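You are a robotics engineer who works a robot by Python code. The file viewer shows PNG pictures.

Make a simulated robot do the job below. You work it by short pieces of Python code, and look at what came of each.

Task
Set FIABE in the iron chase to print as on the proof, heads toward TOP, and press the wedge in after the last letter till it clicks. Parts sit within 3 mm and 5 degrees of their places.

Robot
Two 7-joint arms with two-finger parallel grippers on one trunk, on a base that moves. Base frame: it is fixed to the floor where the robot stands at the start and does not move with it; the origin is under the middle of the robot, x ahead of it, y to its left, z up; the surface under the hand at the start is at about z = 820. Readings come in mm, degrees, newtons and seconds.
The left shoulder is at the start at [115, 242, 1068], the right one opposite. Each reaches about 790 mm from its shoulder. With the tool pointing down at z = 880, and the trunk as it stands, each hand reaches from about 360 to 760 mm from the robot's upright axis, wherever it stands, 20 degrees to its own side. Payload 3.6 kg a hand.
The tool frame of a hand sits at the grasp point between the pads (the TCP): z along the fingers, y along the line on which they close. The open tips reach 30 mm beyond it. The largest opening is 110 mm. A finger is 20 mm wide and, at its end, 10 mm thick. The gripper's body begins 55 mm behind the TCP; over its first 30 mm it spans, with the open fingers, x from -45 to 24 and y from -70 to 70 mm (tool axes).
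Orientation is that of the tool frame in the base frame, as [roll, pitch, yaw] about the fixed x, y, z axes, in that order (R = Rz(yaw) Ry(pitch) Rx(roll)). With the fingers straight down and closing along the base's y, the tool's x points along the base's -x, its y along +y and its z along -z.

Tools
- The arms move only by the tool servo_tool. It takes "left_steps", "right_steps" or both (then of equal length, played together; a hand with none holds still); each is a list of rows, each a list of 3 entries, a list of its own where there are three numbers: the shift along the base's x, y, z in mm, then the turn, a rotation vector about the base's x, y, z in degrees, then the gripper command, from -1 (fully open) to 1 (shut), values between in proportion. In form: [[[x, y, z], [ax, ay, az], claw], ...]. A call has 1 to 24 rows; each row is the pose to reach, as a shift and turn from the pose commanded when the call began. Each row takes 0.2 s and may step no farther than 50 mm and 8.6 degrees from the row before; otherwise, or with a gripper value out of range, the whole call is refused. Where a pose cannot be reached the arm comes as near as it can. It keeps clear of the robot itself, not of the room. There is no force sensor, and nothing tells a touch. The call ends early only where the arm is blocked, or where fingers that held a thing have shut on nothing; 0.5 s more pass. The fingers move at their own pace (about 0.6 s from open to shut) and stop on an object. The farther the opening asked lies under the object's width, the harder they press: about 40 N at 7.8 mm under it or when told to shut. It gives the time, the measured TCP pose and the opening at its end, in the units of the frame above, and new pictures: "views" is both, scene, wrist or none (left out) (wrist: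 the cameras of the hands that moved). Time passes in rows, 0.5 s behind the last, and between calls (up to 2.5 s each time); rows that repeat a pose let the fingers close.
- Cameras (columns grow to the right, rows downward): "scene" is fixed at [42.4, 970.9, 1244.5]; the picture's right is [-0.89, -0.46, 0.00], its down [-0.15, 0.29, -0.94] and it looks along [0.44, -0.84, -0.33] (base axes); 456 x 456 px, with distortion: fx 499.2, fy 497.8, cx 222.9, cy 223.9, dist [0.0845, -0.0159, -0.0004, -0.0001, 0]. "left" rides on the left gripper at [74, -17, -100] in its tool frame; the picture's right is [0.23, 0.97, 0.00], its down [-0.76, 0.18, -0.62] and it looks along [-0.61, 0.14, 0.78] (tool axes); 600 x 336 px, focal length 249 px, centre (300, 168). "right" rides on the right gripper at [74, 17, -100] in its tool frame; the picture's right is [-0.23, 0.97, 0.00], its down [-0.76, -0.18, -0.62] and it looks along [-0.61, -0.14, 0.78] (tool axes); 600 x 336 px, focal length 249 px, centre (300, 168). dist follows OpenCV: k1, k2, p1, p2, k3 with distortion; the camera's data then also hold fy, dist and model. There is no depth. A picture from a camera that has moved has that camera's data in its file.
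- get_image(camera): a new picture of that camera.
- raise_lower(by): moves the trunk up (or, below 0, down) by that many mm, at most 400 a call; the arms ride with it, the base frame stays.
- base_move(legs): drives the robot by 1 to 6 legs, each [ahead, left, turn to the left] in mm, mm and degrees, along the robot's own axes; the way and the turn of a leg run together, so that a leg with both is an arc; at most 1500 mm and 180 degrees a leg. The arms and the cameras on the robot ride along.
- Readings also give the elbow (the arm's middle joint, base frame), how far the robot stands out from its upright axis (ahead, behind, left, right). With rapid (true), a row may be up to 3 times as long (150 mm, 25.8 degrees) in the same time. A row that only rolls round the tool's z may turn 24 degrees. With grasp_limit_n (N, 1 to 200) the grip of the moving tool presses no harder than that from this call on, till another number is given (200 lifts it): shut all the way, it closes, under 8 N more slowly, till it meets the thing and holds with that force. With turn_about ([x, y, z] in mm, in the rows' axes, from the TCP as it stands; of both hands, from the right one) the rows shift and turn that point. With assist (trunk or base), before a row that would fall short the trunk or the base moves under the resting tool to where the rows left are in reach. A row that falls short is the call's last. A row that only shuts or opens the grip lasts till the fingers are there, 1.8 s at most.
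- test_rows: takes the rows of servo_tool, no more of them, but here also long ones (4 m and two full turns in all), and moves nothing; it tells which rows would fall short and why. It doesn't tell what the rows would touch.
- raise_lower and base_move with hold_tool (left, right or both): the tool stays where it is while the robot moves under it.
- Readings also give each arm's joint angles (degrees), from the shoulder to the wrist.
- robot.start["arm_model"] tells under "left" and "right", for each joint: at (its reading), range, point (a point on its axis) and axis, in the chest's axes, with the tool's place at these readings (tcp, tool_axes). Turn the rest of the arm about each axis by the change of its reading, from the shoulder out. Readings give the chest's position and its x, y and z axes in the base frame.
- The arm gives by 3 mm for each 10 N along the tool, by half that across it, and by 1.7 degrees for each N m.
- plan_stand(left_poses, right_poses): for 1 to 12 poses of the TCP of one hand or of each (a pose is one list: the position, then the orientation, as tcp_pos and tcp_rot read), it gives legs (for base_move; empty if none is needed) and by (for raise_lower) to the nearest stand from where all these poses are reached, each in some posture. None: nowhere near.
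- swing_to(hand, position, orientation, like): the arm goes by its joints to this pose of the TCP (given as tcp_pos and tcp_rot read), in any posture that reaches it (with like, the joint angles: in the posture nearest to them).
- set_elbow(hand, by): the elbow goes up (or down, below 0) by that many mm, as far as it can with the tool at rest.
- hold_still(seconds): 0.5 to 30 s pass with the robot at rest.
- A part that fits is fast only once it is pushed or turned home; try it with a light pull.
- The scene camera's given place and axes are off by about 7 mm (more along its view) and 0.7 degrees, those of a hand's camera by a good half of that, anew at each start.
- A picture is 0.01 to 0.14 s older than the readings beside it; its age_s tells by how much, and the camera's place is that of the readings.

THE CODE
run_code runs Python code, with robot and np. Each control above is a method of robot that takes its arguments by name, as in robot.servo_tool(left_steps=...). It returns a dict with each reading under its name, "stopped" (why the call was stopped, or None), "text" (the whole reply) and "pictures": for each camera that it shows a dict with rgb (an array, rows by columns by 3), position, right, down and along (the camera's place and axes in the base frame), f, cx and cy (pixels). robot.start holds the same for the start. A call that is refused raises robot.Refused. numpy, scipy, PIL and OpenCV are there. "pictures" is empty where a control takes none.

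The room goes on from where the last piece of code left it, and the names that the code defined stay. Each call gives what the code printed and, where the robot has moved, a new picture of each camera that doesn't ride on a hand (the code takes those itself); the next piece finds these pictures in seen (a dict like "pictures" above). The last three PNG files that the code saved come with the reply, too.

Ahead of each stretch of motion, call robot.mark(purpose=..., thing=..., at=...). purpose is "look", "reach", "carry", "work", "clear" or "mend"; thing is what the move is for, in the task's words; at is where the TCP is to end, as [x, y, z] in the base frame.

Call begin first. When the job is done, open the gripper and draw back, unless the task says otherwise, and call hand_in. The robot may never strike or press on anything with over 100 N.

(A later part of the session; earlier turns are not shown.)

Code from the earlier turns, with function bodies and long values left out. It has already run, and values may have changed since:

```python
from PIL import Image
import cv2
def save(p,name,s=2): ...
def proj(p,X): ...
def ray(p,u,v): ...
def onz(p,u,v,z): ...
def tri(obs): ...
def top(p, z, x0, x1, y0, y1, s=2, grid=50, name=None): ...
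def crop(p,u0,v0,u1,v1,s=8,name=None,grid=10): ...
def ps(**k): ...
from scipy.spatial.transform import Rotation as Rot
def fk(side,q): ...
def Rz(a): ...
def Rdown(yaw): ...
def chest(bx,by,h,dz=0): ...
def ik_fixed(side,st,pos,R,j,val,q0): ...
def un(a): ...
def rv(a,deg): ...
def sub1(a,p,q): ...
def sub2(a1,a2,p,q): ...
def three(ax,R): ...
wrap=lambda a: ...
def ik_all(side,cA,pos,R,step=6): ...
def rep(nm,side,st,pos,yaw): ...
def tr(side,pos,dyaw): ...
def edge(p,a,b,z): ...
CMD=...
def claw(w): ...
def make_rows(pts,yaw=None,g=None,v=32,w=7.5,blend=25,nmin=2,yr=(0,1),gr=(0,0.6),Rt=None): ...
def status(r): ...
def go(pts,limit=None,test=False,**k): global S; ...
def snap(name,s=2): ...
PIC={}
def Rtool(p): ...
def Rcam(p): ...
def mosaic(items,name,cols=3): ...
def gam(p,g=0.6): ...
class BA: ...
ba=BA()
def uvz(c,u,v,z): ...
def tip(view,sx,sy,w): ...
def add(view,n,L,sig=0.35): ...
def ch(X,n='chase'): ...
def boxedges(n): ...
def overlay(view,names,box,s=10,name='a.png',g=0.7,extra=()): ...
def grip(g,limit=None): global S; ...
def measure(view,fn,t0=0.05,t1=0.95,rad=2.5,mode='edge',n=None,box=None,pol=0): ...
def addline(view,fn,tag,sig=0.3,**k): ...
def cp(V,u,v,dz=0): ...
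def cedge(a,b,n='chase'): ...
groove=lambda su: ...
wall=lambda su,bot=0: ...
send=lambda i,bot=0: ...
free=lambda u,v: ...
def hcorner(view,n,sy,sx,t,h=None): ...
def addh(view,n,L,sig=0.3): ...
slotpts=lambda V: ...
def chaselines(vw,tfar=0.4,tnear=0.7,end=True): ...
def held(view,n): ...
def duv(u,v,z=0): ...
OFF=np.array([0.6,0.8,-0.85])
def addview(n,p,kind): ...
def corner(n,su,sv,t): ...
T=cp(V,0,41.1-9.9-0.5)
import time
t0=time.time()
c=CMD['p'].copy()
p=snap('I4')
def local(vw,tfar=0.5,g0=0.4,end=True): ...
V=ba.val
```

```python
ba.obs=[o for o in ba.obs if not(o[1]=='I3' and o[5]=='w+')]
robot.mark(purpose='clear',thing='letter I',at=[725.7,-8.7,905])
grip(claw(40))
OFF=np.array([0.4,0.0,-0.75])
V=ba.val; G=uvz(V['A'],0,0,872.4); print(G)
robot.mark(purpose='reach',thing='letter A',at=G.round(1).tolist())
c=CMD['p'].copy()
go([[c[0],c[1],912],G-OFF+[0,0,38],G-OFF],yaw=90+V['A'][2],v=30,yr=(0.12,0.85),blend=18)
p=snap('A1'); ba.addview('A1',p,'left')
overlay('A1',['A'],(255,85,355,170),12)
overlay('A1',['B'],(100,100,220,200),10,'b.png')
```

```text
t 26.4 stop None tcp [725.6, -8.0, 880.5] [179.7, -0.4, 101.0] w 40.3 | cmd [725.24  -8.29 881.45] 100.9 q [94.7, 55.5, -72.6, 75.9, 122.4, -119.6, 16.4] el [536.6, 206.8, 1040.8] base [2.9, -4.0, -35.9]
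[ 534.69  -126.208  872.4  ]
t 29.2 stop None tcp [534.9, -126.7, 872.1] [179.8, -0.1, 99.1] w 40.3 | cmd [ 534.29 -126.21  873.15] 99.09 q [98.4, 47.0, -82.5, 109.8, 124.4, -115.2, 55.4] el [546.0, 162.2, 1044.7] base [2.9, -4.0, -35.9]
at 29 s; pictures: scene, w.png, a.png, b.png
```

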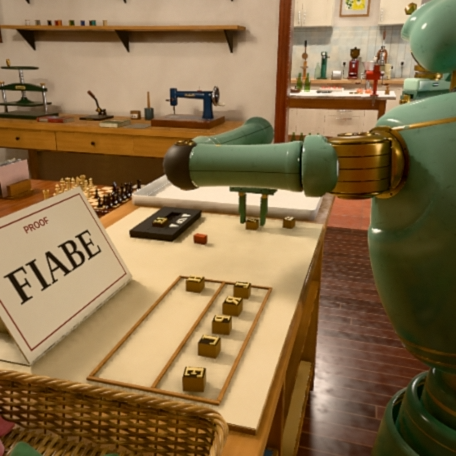

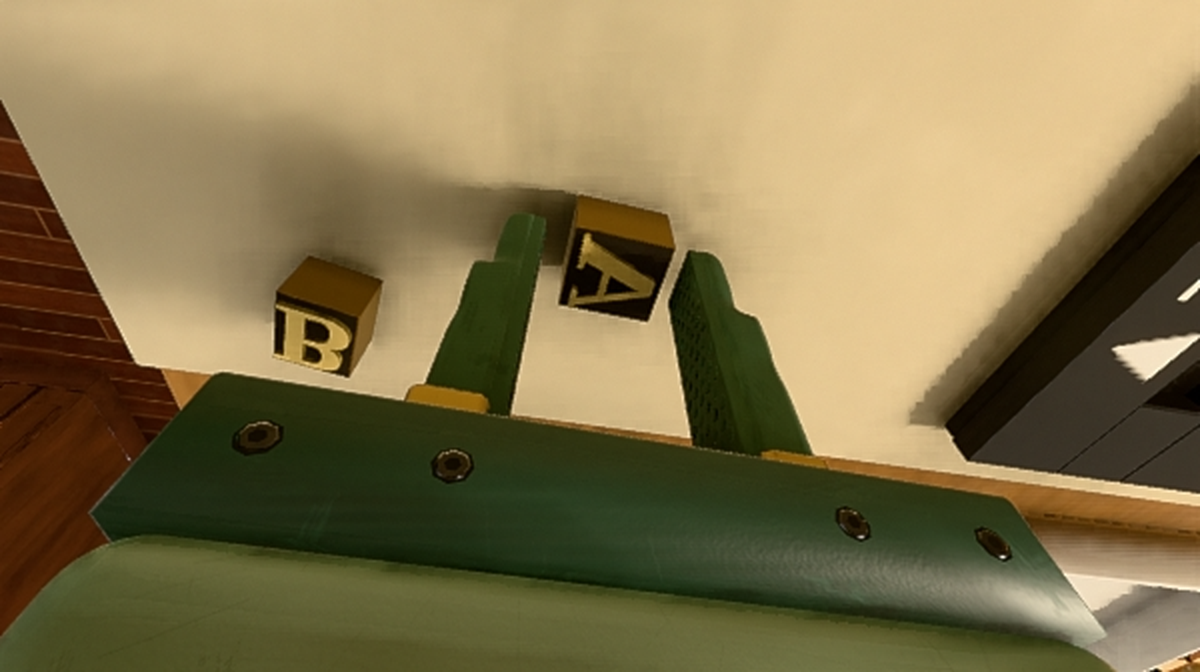

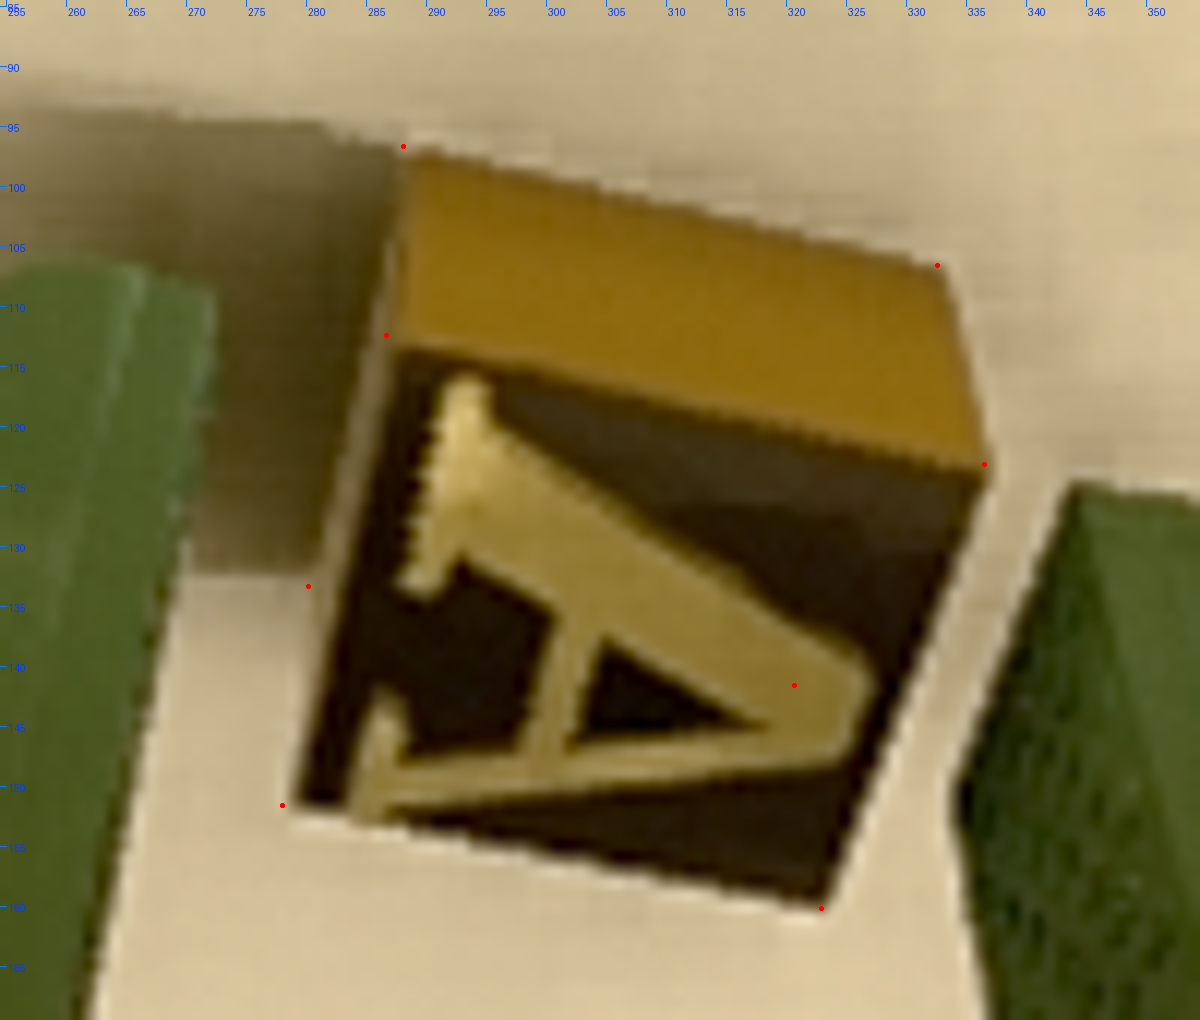

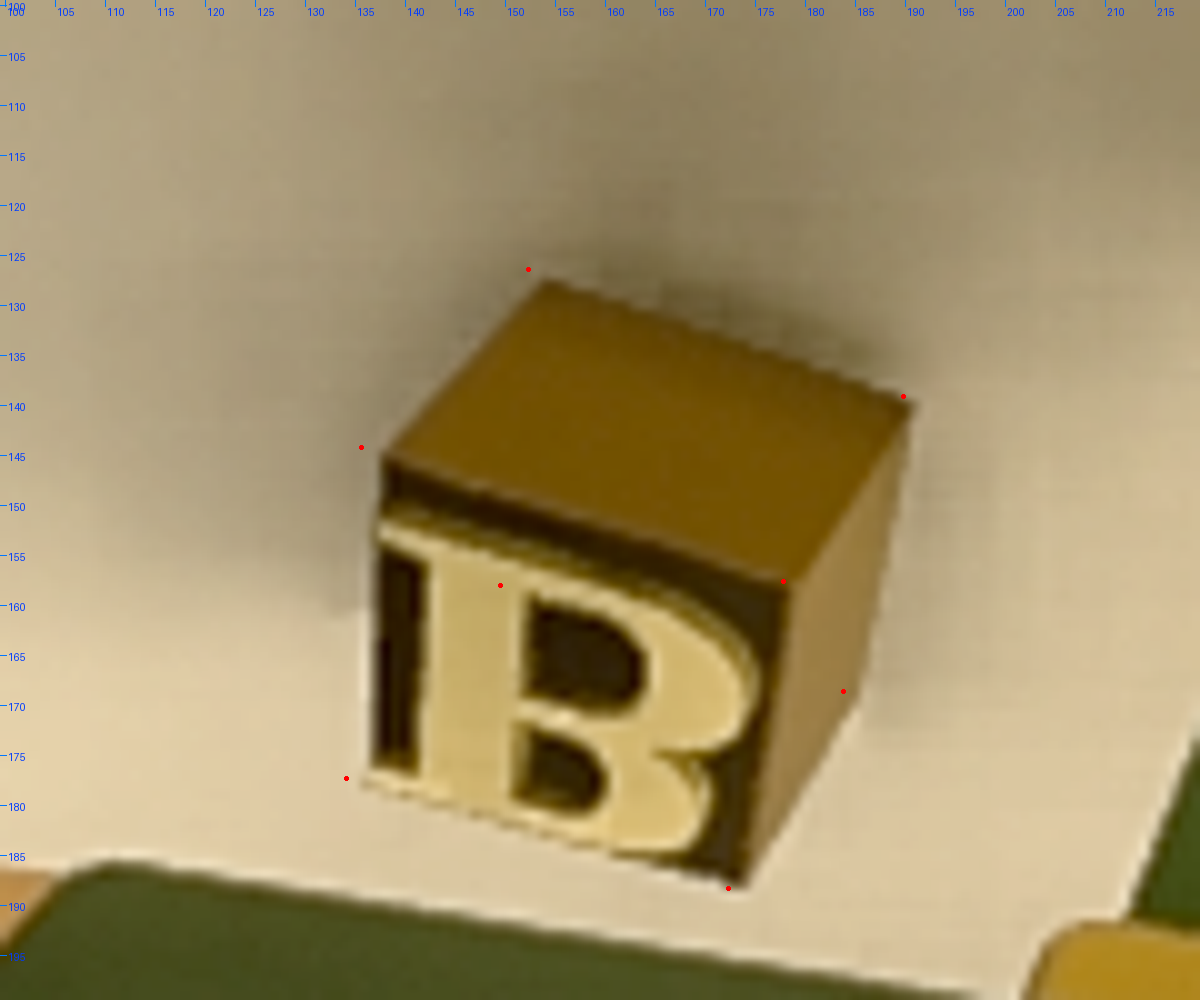

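```python
add('A1','A',[(-1,1,1,287.4,112.8),(1,1,1,337.3,123.7),(1,-1,1,323.4,160.4),(-1,-1,1,278.8,151.7),(-1,1,0,288.5,96.6),(1,1,0,333.2,106.8)],0.3)
add('A1','B',[(1,1,0,153.9,127.2),(1,-1,0,191.2,139.7),(1,1,1,137.5,144.5),(1,-1,1,178.8,157.9),(-1,-1,1,174.1,188.6),(-1,-1,0,185.5,169.5)],0.35)
ba.solve(); ba.show('c_left','A','B')
grip(1.0)
p=snap('A2'); ba.addview('A2',p,'left')
V=ba.val; T=cp(V,0,14.4); T[2]=907; print(T)
c=CMD['p'].copy()
kw=dict(yaw=-79.06,v=25,w=8.5,yr=(0.03,0.99),blend=18)
pts=[[c[0],c[1],914],T-OFF+[-20,-14,5],T-OFF]
rows,_=make_rows(pts,**kw); print(len(rows))
print(robot.test_rows(left_steps=rows[1::2]+[rows[-1]])['text'])
crop(gam(PIC['A2']),265,90,350,170,14,'b.png',grid=5)
```

```text
rms 0.5246778234463221
  big start tip [-0.25 -1.24]
c_left [-0.75 -2.38  0.55  0.04 -0.11 -0.25] +- [0.28 0.18 0.44 0.06 0.06 0.06]
A [ 534.69 -126.13    9.07   25.8 ] +- [0.29 0.36 0.18 0.13]
B [ 457.03 -181.83   88.7    23.44] +- [0.39 0.47 0.34 0.18]
t 30.4 stop None tcp [535.1, -126.5, 871.9] [179.9, -0.2, 99.1] w 27.8 | cmd [ 534.29 -126.21  873.15] 99.09 q [98.5, 47.0, -82.5, 109.8, 124.5, -115.2, 55.4] el [545.9, 162.7, 1045.4] base [2.9, -4.0, -35.9]
[728.613 -24.186 907.   ]
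25
every row is in reach
at 30 s; pictures: scene, w.png, b.png
```

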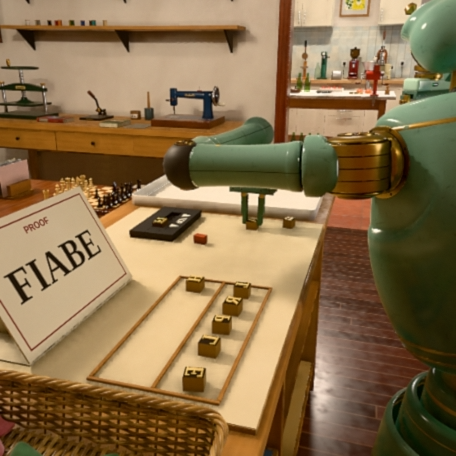

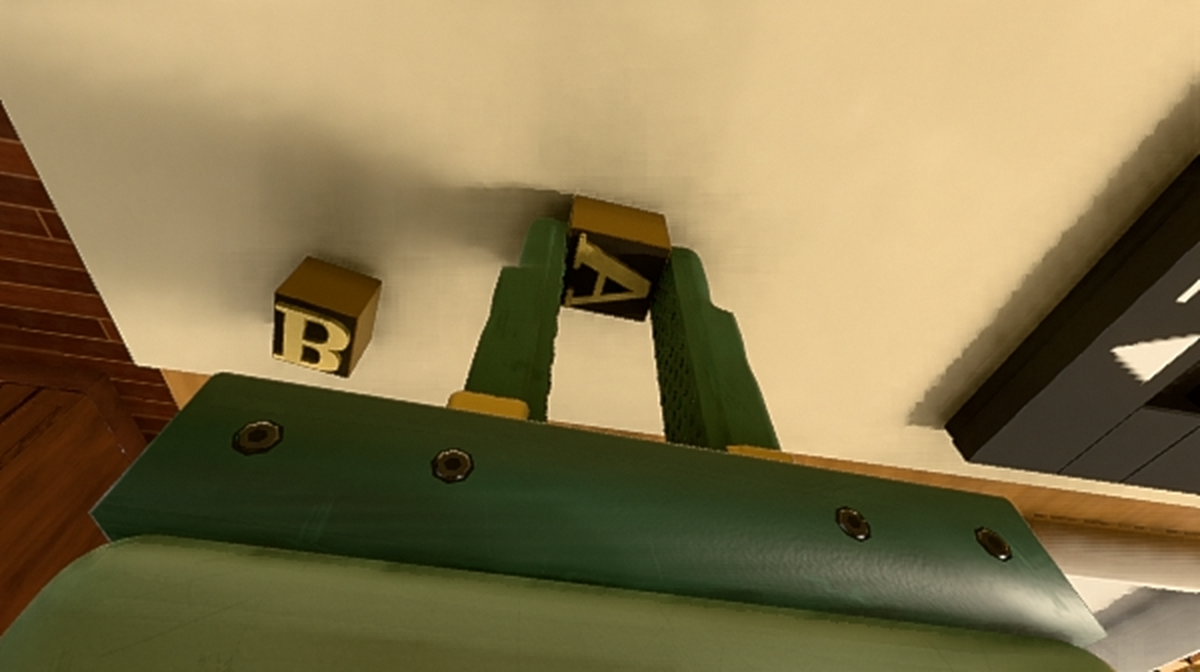

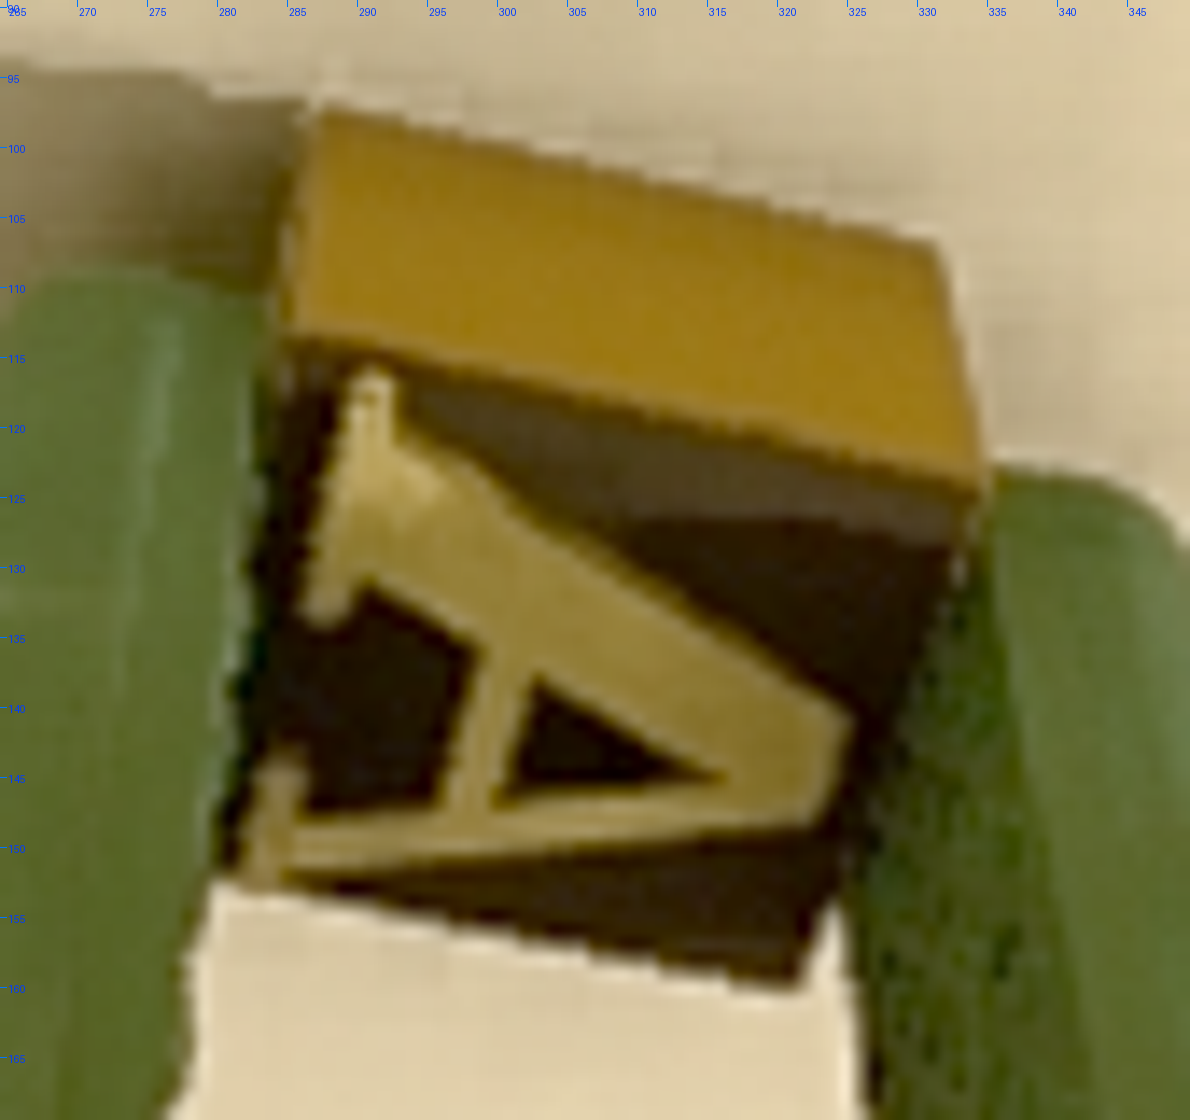

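```python
kw=dict(yaw=-79.06,v=25,w=8.55,yr=(0.015,1.0),blend=18)
robot.mark(purpose='carry',thing='letter A',at=[round(T[0],1),round(T[1],1),880.3])
go(pts,**kw)
p=snap('A3'); ba.addview('A3',p,'left')
ba.par('Fp',[0,52.2,0],[0.6,1.5,1.5]); ba.obs=[o for o in ba.obs if not o[5].startswith('Fp')]
ba.par('Ip',[0,35.0,0],[0.6,1.5,1.5]); V=ba.val
overlay('A3',['Fp','Ip'],(255,85,355,215),10,g=0.5,extra=slotpts(V))
overlay('A3',['chase'],(200,0,480,220),5,'b.png',g=0.5,extra=slotpts(V))
```

```text
t 35.5 stop None tcp [728.4, -24.1, 907.1] [179.9, 0.3, -78.9] w 27.5 | cmd [728.21 -24.19 907.75] -79.06 q [82.4, 45.9, -43.1, 72.9, 124.3, -147.8, -147.9] el [540.4, 169.9, 998.0] base [2.9, -4.0, -35.9]
at 36 s; pictures: scene, w.png, a.png, b.png
```

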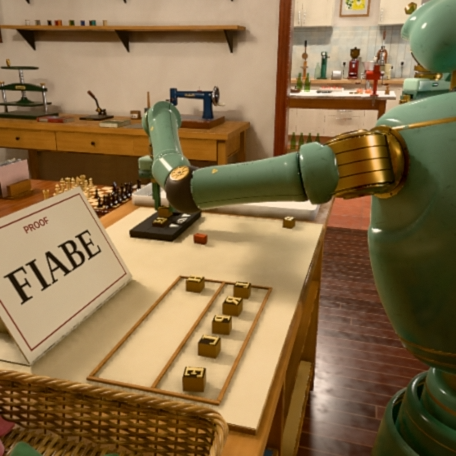

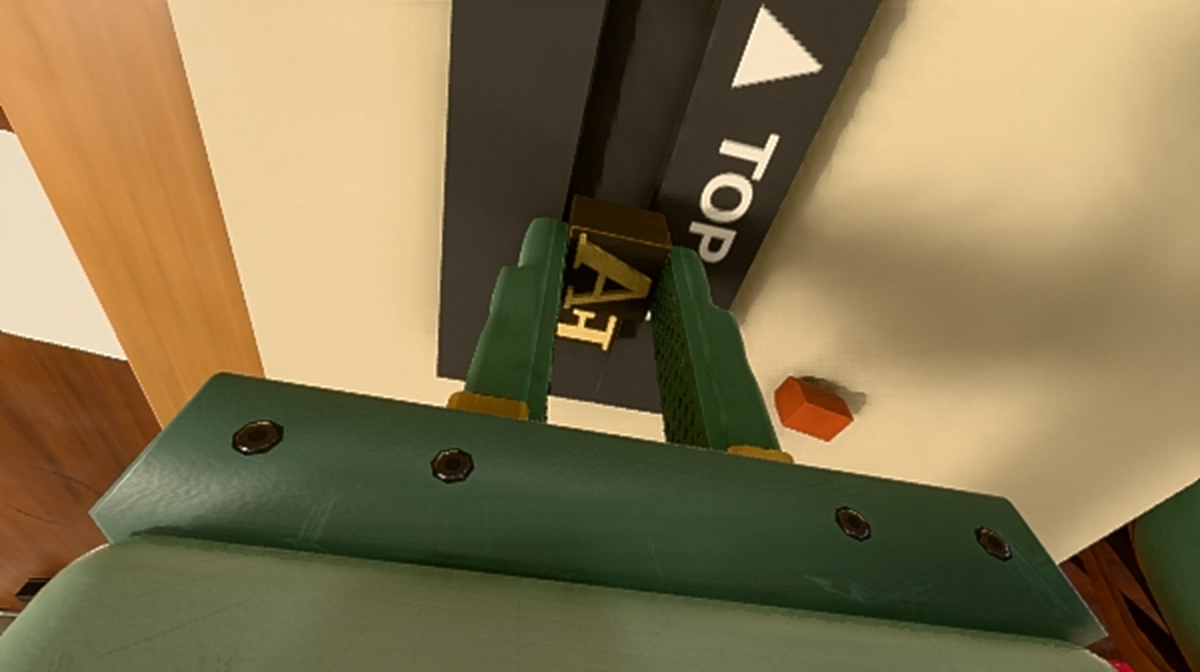

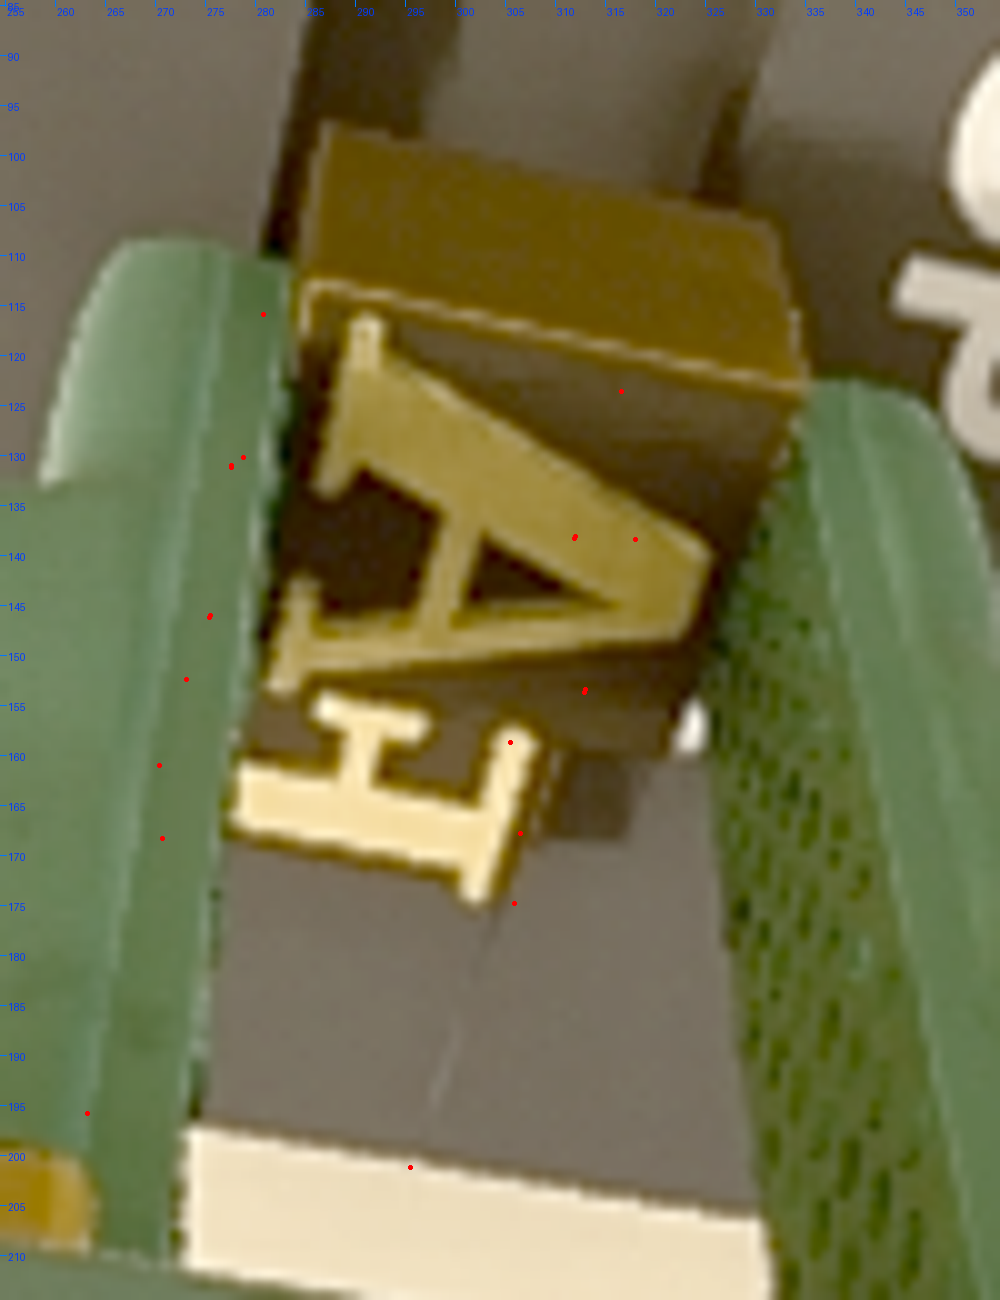

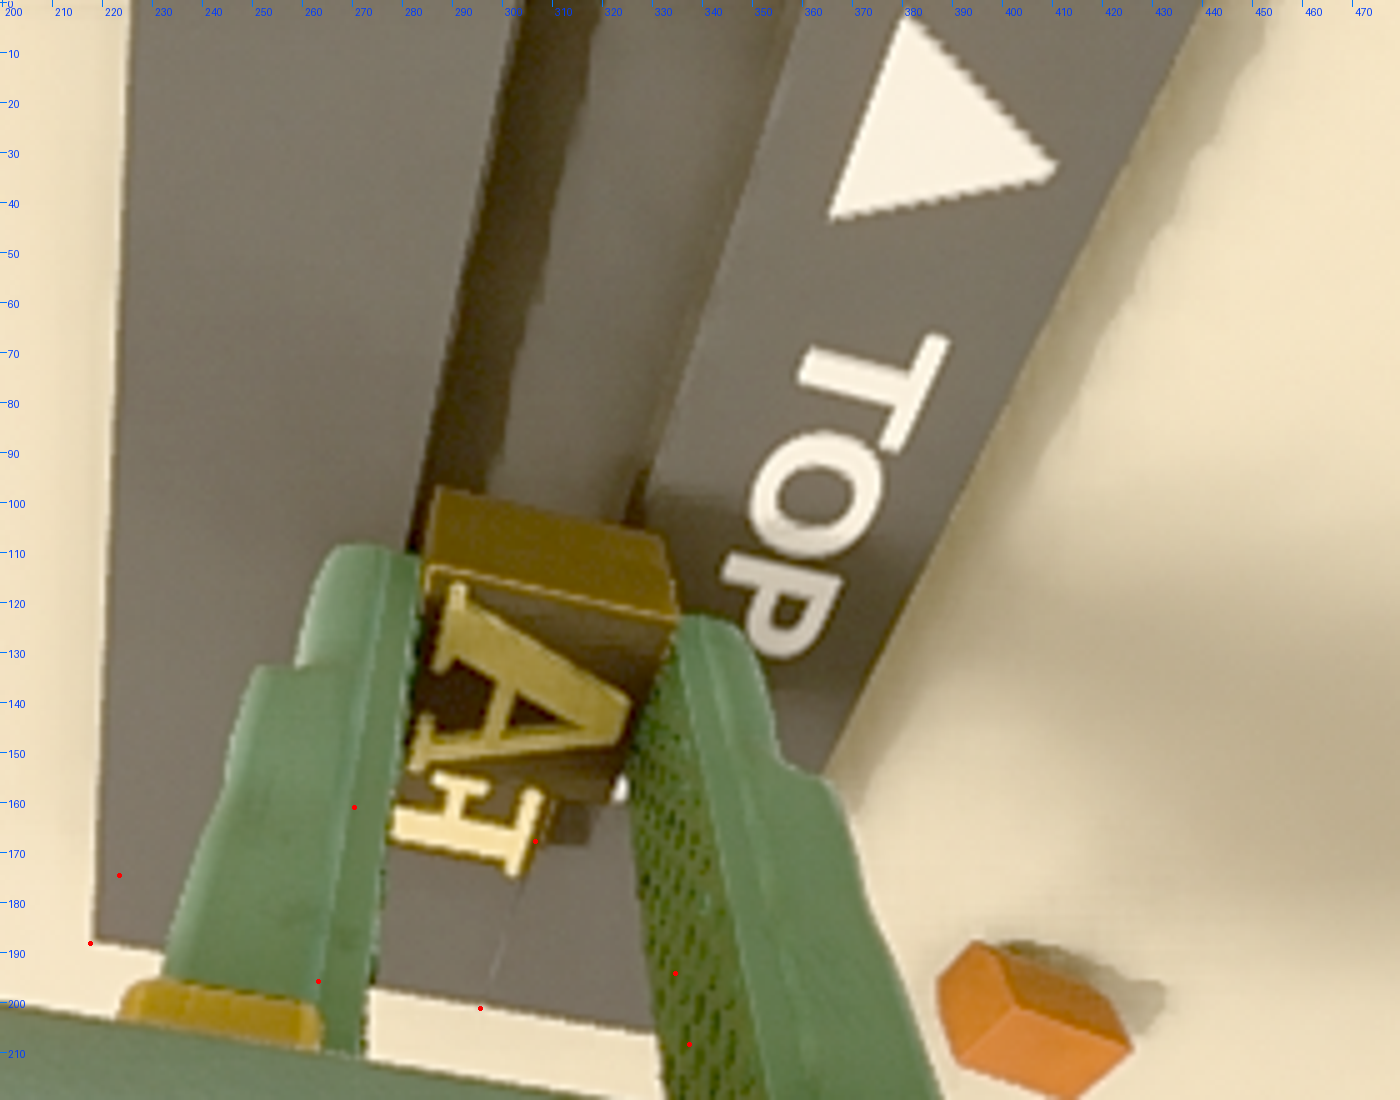

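```python
addh('A3','A',[(-1,1,1,285.0,112.9),(1,1,1,335.0,124.0),(1,-1,1,321.6,160.3),(-1,1,0,286.8,96.6),(1,1,0,331.4,106.9)])
ba.pri['hA'][2]=(ba.tool('A1')[0][2]+PIC['A2']['tm'][2])/2-ba.val['z'][0]; ba.sig['hA'][2]=0.4
def rect(view,u0,u1,v0,v1,s=6,dz=0):
    V=ba.val; us=np.arange(u0,u1,1/s); vs=np.arange(v0,v1,1/s); U,W=np.meshgrid(us,vs,indexing='ij')
    X=np.moveaxis(uvz(V['chase'],U,W,np.full_like(U,V['z'][0]+V['chase'][5]+dz)),0,-1); p=ba.cam(view); uv=proj(p,X).astype(np.float32)
    return cv2.remap(p['rgb'],uv[...,0],uv[...,1],cv2.INTER_CUBIC),us,vs
from scipy import ndimage as ndi
def marks(view):
    im,us,vs=rect(view,-53,-16,-70,70,8); g=im.min(2).astype(float); th=(np.median(g)+np.percentile(g,98))/2; m=g>th
    holes=ndi.binary_fill_holes(m)&~m; out=[]
    for kind,mm in (('hole',holes),('blob',m)):
        lab,n=ndi.label(mm)
        for i in range(1,n+1):
            a=(lab==i).sum()/64
            if a>6:
                r,c=ndi.center_of_mass(lab==i); out.append((kind,round(a,1),round(us[0]+r/8,2),round(vs[0]+c/8,2)))
    return out
def backlines(vw,t1=0.75,w0=0.62):
    addline(vw,cedge((1,1,1),(1,-1,1)),'far',t0=0.02,t1=t1,rad=3)
    addline(vw,cedge((-1,1,1),(-1,-1,1)),'near',t0=w0-0.2,t1=t1,rad=3)
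    addline(vw,wall(1),'w+',t0=w0,t1=0.95,sig=0.5,rad=3); addline(vw,wall(-1),'w-',t0=w0+0.05,t1=0.95,sig=0.6,rad=3,pol=1)
backlines('A3'); addline('A3',cedge((-1,1,1),(1,1,1)),'endtop',t0=0.1,t1=0.52); addline('A3',cedge((-1,1,1),(1,1,1)),'endtop2',t0=0.9,t1=0.98)
ba.solve(); ba.show('c_left','chase','v_A3')
for vw in ('I1','I3','I4','A3','F6'): print(vw,marks(vw))
Image.fromarray(np.vstack([rect(vw,-56,-10,-80,80,7)[0] for vw in ('I1','I3','A3')])).save('a.png')
held('A3','A')
```

```text
A3 far [ 0.1 -0.  -0.  -0.1 -0.2 -0.3 -0.3]
A3 near [0.2 0.3 0.4 0.3 0.4 0.4 0.4]
A3 w+ [-0.5 -0.4 -0.5 -0.5]
A3 w- [-1.5 -1.6 -1.7 -1.7 -1.8]
A3 endtop [0.4 0.4 0.4 0.4 0.5 0.4 0.4]
A3 endtop2 [0.4 0.3]
rms 0.5597172425656994
  big start tip [-0.28 -1.28]
  big A3 w- [-1.28 -1.36 -1.45 -1.44 -1.52]
c_left [-0.8  -2.3   0.72  0.02 -0.14 -0.26] +- [0.26 0.17 0.38 0.06 0.06 0.06]
chase [731.49 -38.45  10.96 110.06 208.5   18.46] +- [0.23 0.5  0.07 0.2  0.94 0.12]
v_A3 [-0.05  0.28 -0.35  0.08 -0.06 -0.08] +- [0.27 0.38 0.25 0.08 0.08 0.07]
I1 [('hole', np.float64(23.5), np.float64(-38.59), np.float64(14.79)), ('blob', np.float64(73.7), np.float64(-37.9), np.float64(-46.55)), ('blob', np.float64(247.3), np.float64(-31.86), np.float64(42.44)), ('blob', np.float64(111.9), np.float64(-35.14), np.float64(0.29)), ('blob', np.float64(135.5), np.float64(-37.15), np.float64(13.69))]
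I3 [('hole', np.float64(25.0), np.float64(-39.16), np.float64(14.52)), ('blob', np.float64(32.0), np.float64(-42.94), np.float64(-44.61)), ('blob', np.float64(225.9), np.float64(-32.52), np.float64(42.46)), ('blob', np.float64(70.8), np.float64(-41.31), np.float64(-18.03)), ('blob', np.float64(103.1), np.float64(-39.28), np.float64(-1.75)), ('blob', np.float64(129.4), np.float64(-37.74), np.float64(13.22))]
I4 [('hole', np.float64(28.1), np.float64(-39.16), np.float64(14.39)), ('blob', np.float64(8.4), np.float64(-45.69), np.float64(-44.72)), ('blob', np.float64(197.6), np.float64(-33.08), np.float64(42.89)), ('blob', np.float64(65.6), np.float64(-41.71), np.float64(-18.13)), ('blob', np.float64(101.7), np.float64(-39.37), np.float64(-2.08)), ('blob', np.float64(103.1), np.float64(-38.91), np.float64(13.54))]
A3 [('hole', np.float64(76.0), np.float64(-36.45), np.float64(-1.28)), ('blob', np.float64(247.3), np.float64(-32.76), np.float64(-43.79)), ('blob', np.float64(97.6), np.float64(-38.61), np.float64(-17.1)), ('blob', np.float64(144.5), np.float64(-36.48), np.float64(-1.96)), ('blob', np.float64(74.9), np.float64(-38.03), np.float64(13.22))]
F6 [('hole', np.float64(23.7), np.float64(-39.26), np.float64(14.21)), ('blob', np.float64(172.2), np.float64(-34.71), np.float64(41.37)), ('blob', np.float64(52.2), np.float64(-42.88), np.float64(-18.49)), ('blob', np.float64(71.0), np.float64(-41.23), np.float64(-1.91)), ('blob', np.float64(102.8), np.float64(-39.83), np.float64(14.06))]
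[[ 13.45   1.79  16.41]
 [-14.19   1.79  16.42]
 [ 13.44  27.55  16.35]
 [-14.2   27.54  16.36]]
at 36 s; pictures: a.png
```

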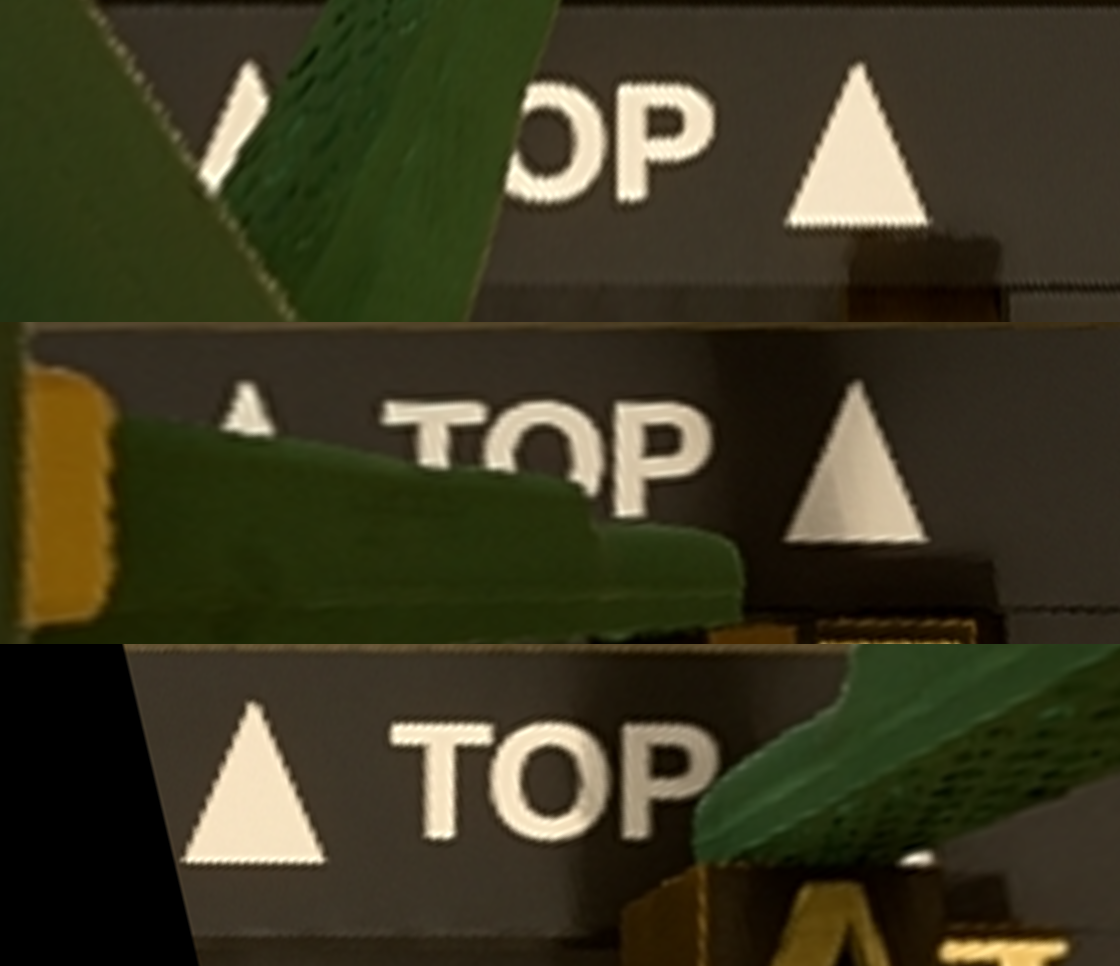

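```python
ba.obs=[o for o in ba.obs if not(o[1]=='A3' and o[5]=='w-')]
def backlines(vw,t1=0.75,w0=0.62):
    addline(vw,cedge((1,1,1),(1,-1,1)),'far',t0=0.1,t1=t1,rad=3)
    addline(vw,cedge((-1,1,1),(-1,-1,1)),'near',t0=w0-0.2,t1=t1,rad=3)
    addline(vw,wall(1),'w+',t0=w0,t1=0.95,sig=0.5,rad=3)
ba.solve(); Ci=held('I4','I'); Ca=held('A3','A')
du=-Ca[:,0].mean(); gap=Ci[:,1].min()-Ca[:,1].max(); dz=-(Ca[:,2].mean()+10.15); print(du,gap,dz)
c=CMD['p'].copy()
go([c+duv(du,gap-1.2,-2),c+duv(du,gap-1.2,dz+0.9),c+duv(du,gap+0.6,dz)],v=4.5,blend=1.5)
p=snap('A4'); ba.addview('A4',p,'left')
for k in range(2):
    backlines('A4'); addline('A4',cedge((-1,1,1),(1,1,1)),'endtop',t0=0.15,t1=0.45); ba.solve(free=['v_A4'])
held('A4','A'); print(marks('A4')); V=ba.val
overlay('A4',['Fp','Ip'],(255,85,355,215),10,g=0.5,extra=slotpts(V)+[hcorner('A4','A',sy,sx,1)(V) for sx in (1,-1) for sy in (1,-1)])
```

```text
rms 0.5162827526969562
  big start tip [-0.28 -1.25]
[[-13.91  41.37  -9.83]
 [ 13.73  41.38  -9.72]
 [-13.9   28.15 -10.04]
 [ 13.73  28.16  -9.92]]
[[ 13.55   1.81  16.41]
 [-14.09   1.77  16.45]
 [ 13.51  27.56  16.35]
 [-14.12  27.53  16.39]]
0.28901746360760816 0.5873580064772455 -26.552143504040508
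t 37.5 stop None tcp [727.5, -24.2, 881.4] [180.0, 0.0, -78.8] w 27.5 | cmd [728.27 -22.96 881.2 ] -79.06 q [77.8, 45.1, -39.9, 73.3, 118.4, -144.2, -151.7] el [533.5, 170.5, 980.9] base [2.9, -4.0, -35.9]
A4 far [1.4 1.3 1.6 1.4 1.7 1.5]
A4 near [1.9 1.9 2.1 2.1 2.1 2.2 2.2]
A4 w+ [1.3 1.5 1.4 1.5 1.5]
A4 endtop [ 1.8 -0.8  1.4  1.9]
rms 0.5858961549698667
  big start tip [-0.28 -1.25]
  big A4 endtop [ 0.69 -1.92  0.27  0.76]
A4 far [ 0.1 -0.1  0.1 -0.1  0.1]
A4 near [0.1 0.1 0.1 0.1 0.1 0.1]
A4 w+ [-0.3 -0.3 -0.3 -0.3]
A4 endtop [ 0.7 -1.8 -0.4  0.5  1.5]
rms 0.6077436591891453
  big start tip [-0.28 -1.25]
  big A4 endtop [ 0.75 -1.75 -0.35  0.54  1.54]
[[ 13.82   3.1   -9.1 ]
 [-13.81   2.99  -9.12]
 [ 13.72  28.86  -9.22]
 [-13.92  28.75  -9.24]]
[('hole', np.float64(80.2), np.float64(-36.59), np.float64(-0.18)), ('blob', np.float64(240.7), np.float64(-32.68), np.float64(-42.73)), ('blob', np.float64(91.8), np.float64(-38.77), np.float64(-15.96)), ('blob', np.float64(138.5), np.float64(-36.5), np.float64(-0.65)), ('blob', np.float64(49.4), np.float64(-40.44), np.float64(14.16))]
at 37 s; pictures: scene, w.png, a.png
```

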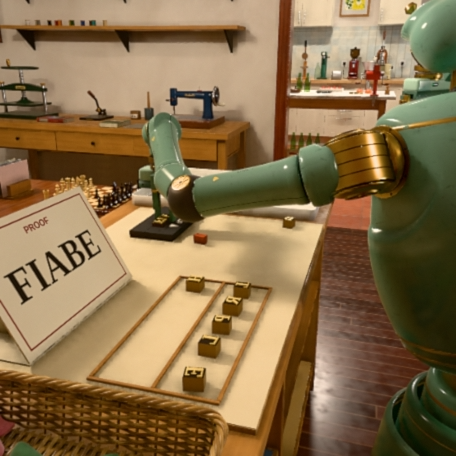

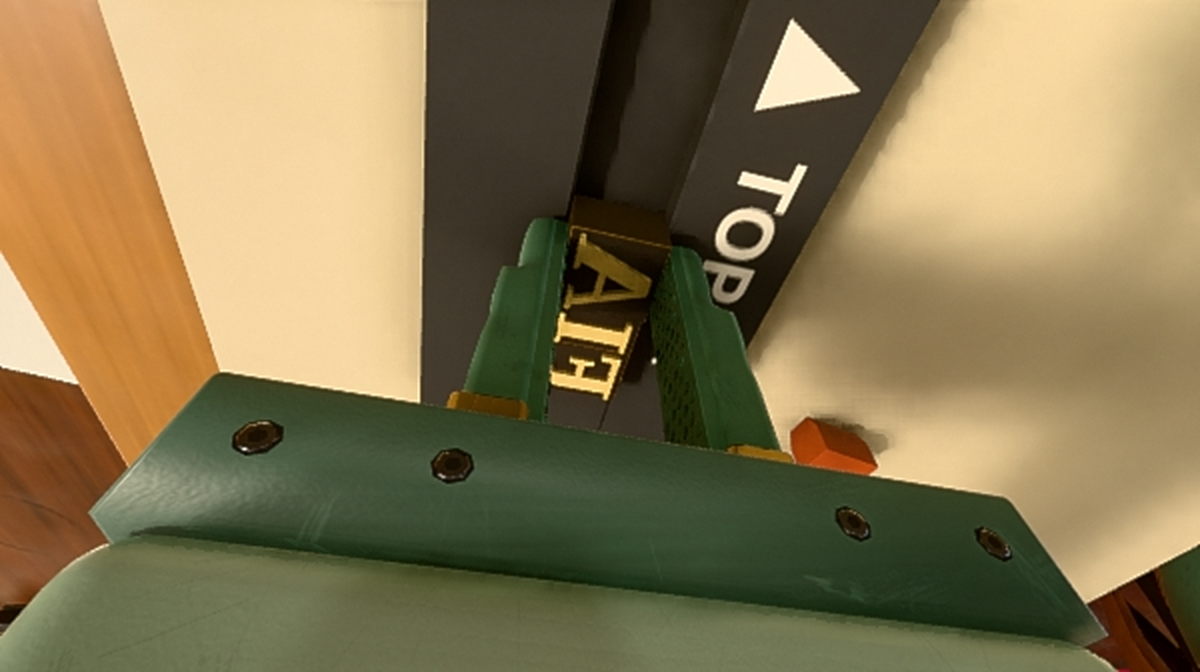

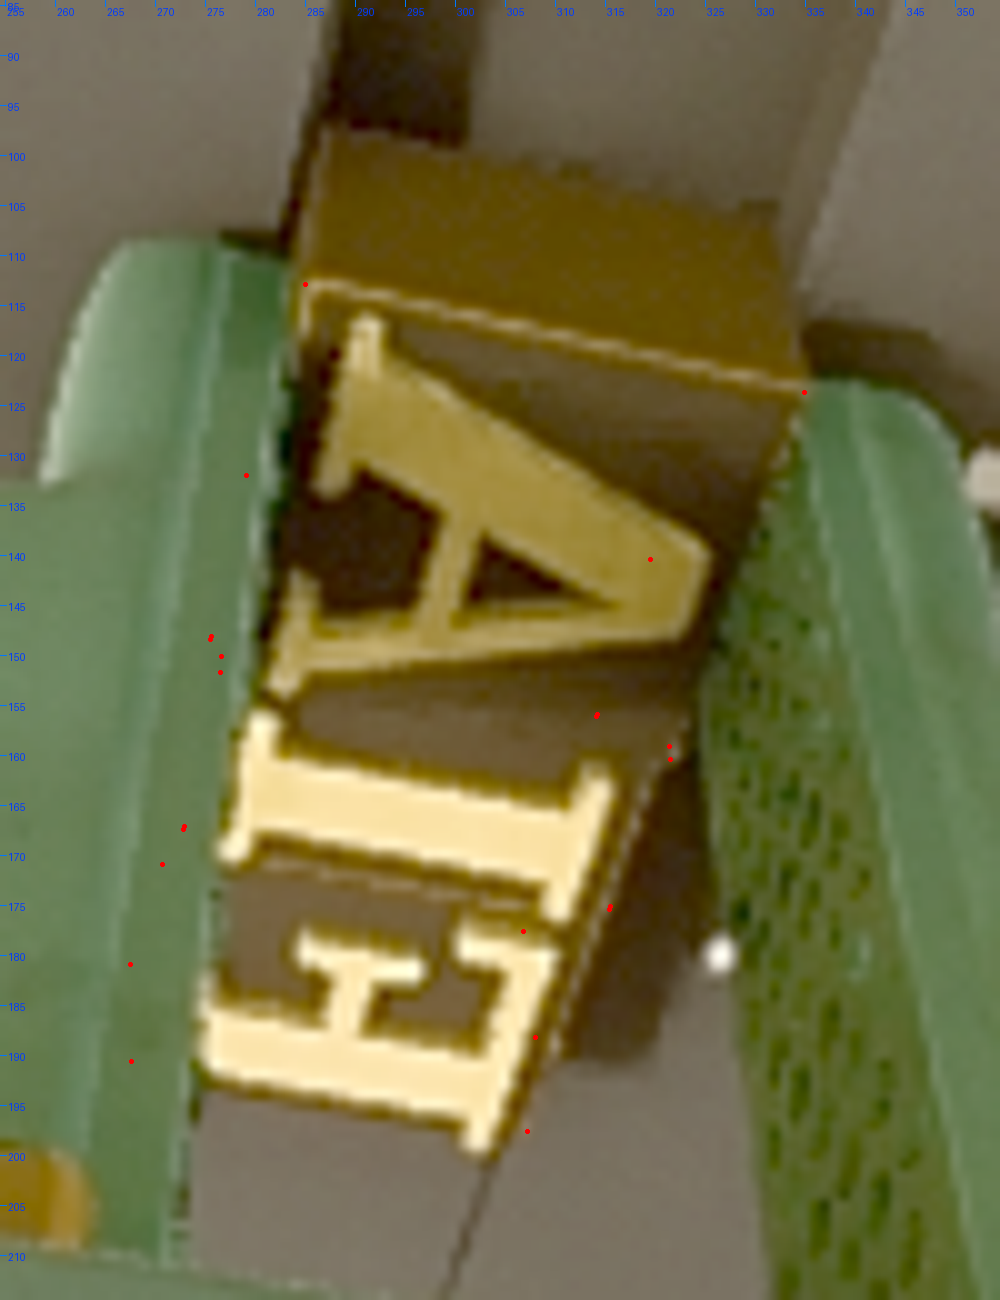

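```python
ba.obs=[o for o in ba.obs if not(o[1]=='A4' and o[5]=='endtop')]
LM={'tri-':('blob',247,-32.7,-43.9),'tri+':('blob',247,-32.4,42.4),'Oh':('hole',78,-36.5,-1.6),'Ph':('hole',25,-39.1,14.5),'T':('blob',96,-38.6,-17.4)}
for k,v in LM.items(): ba.par('L'+k,v[2:],3)
ba.par('Lz',0.5,0.4)
def addmarks(vw,keys):
    M=marks(vw)
    for k in keys:
        kind,a,u,v=LM[k]; ba.obs=[o for o in ba.obs if not(o[1]==vw and o[5]=='L'+k)]
        for m in M:
            if m[0]==kind and abs(m[1]/a-1)<0.15 and np.hypot(m[2]-u,m[3]-v)<4:
                uv=proj(ba.cam(vw),cp(ba.val,m[2],m[3])); ba.pt(vw,(lambda V,k=k:cp(V,*V['L'+k],V['Lz'][0])),uv,0.25,'L'+k); print(vw,k,m[1:])
addmarks('I1',['tri+','Ph']); addmarks('I3',['tri+','Ph']); addmarks('I4',['Ph']); addmarks('F6',['Ph']); addmarks('A3',['tri-','Oh','T']); addmarks('A4',['tri-','Oh','T'])
robot.mark(purpose='clear',thing='letter A',at=[728.5,-24,905])
grip(claw(40))
p=snap('A5'); ba.addview('A5',p,'left')
V=ba.val; G=uvz(V['B'],0,0,872.4); print(G)
robot.mark(purpose='reach',thing='letter B',at=G.round(1).tolist())
c=CMD['p'].copy()
go([[c[0],c[1],912],G-OFF+[0,0,38],G-OFF],yaw=V['B'][2]-90,v=35,yr=(0.08,0.88),blend=18)
p=snap('B1'); ba.addview('B1',p,'left')
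overlay('B1',['B'],(255,85,355,170),12)
overlay('A5',[],(255,85,355,215),10,'b.png',g=0.5)
```

```text
I1 tri+ (np.float64(247.4), np.float64(-31.86), np.float64(42.43))
I1 Ph (np.float64(23.6), np.float64(-38.58), np.float64(14.78))
I3 tri+ (np.float64(225.7), np.float64(-32.5), np.float64(42.46))
I3 Ph (np.float64(24.9), np.float64(-39.14), np.float64(14.52))
I4 Ph (np.float64(28.0), np.float64(-39.13), np.float64(14.4))
F6 Ph (np.float64(23.8), np.float64(-39.22), np.float64(14.2))
A3 tri- (np.float64(247.7), np.float64(-32.67), np.float64(-43.82))
A3 Oh (np.float64(76.2), np.float64(-36.4), np.float64(-1.3))
A3 T (np.float64(97.5), np.float64(-38.54), np.float64(-17.13))
A4 tri- (np.float64(240.7), np.float64(-32.68), np.float64(-42.73))
A4 Oh (np.float64(80.2), np.float64(-36.59), np.float64(-0.18))
A4 T (np.float64(91.8), np.float64(-38.77), np.float64(-15.96))
t 38.0 stop None tcp [728.9, -23.5, 880.6] [179.9, 0.0, -78.8] w 39.4 | cmd [728.27 -22.96 881.2 ] -79.06 q [77.6, 45.1, -39.8, 73.2, 118.3, -144.1, -151.8] el [532.5, 171.8, 980.6] base [2.9, -4.0, -35.9]
[ 457.07  -181.967  872.4  ]
t 41.6 stop None tcp [455.8, -181.0, 873.3] [-180.0, 0.2, -1.5] w 39.4 | cmd [ 456.67 -181.97  873.15] -1.31 q [96.8, 34.1, -81.3, 112.5, 125.2, -118.5, -28.0] el [543.5, 92.5, 1034.9] base [2.9, -4.0, -35.9]
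at 42 s; pictures: scene, w.png, a.png, b.png
```

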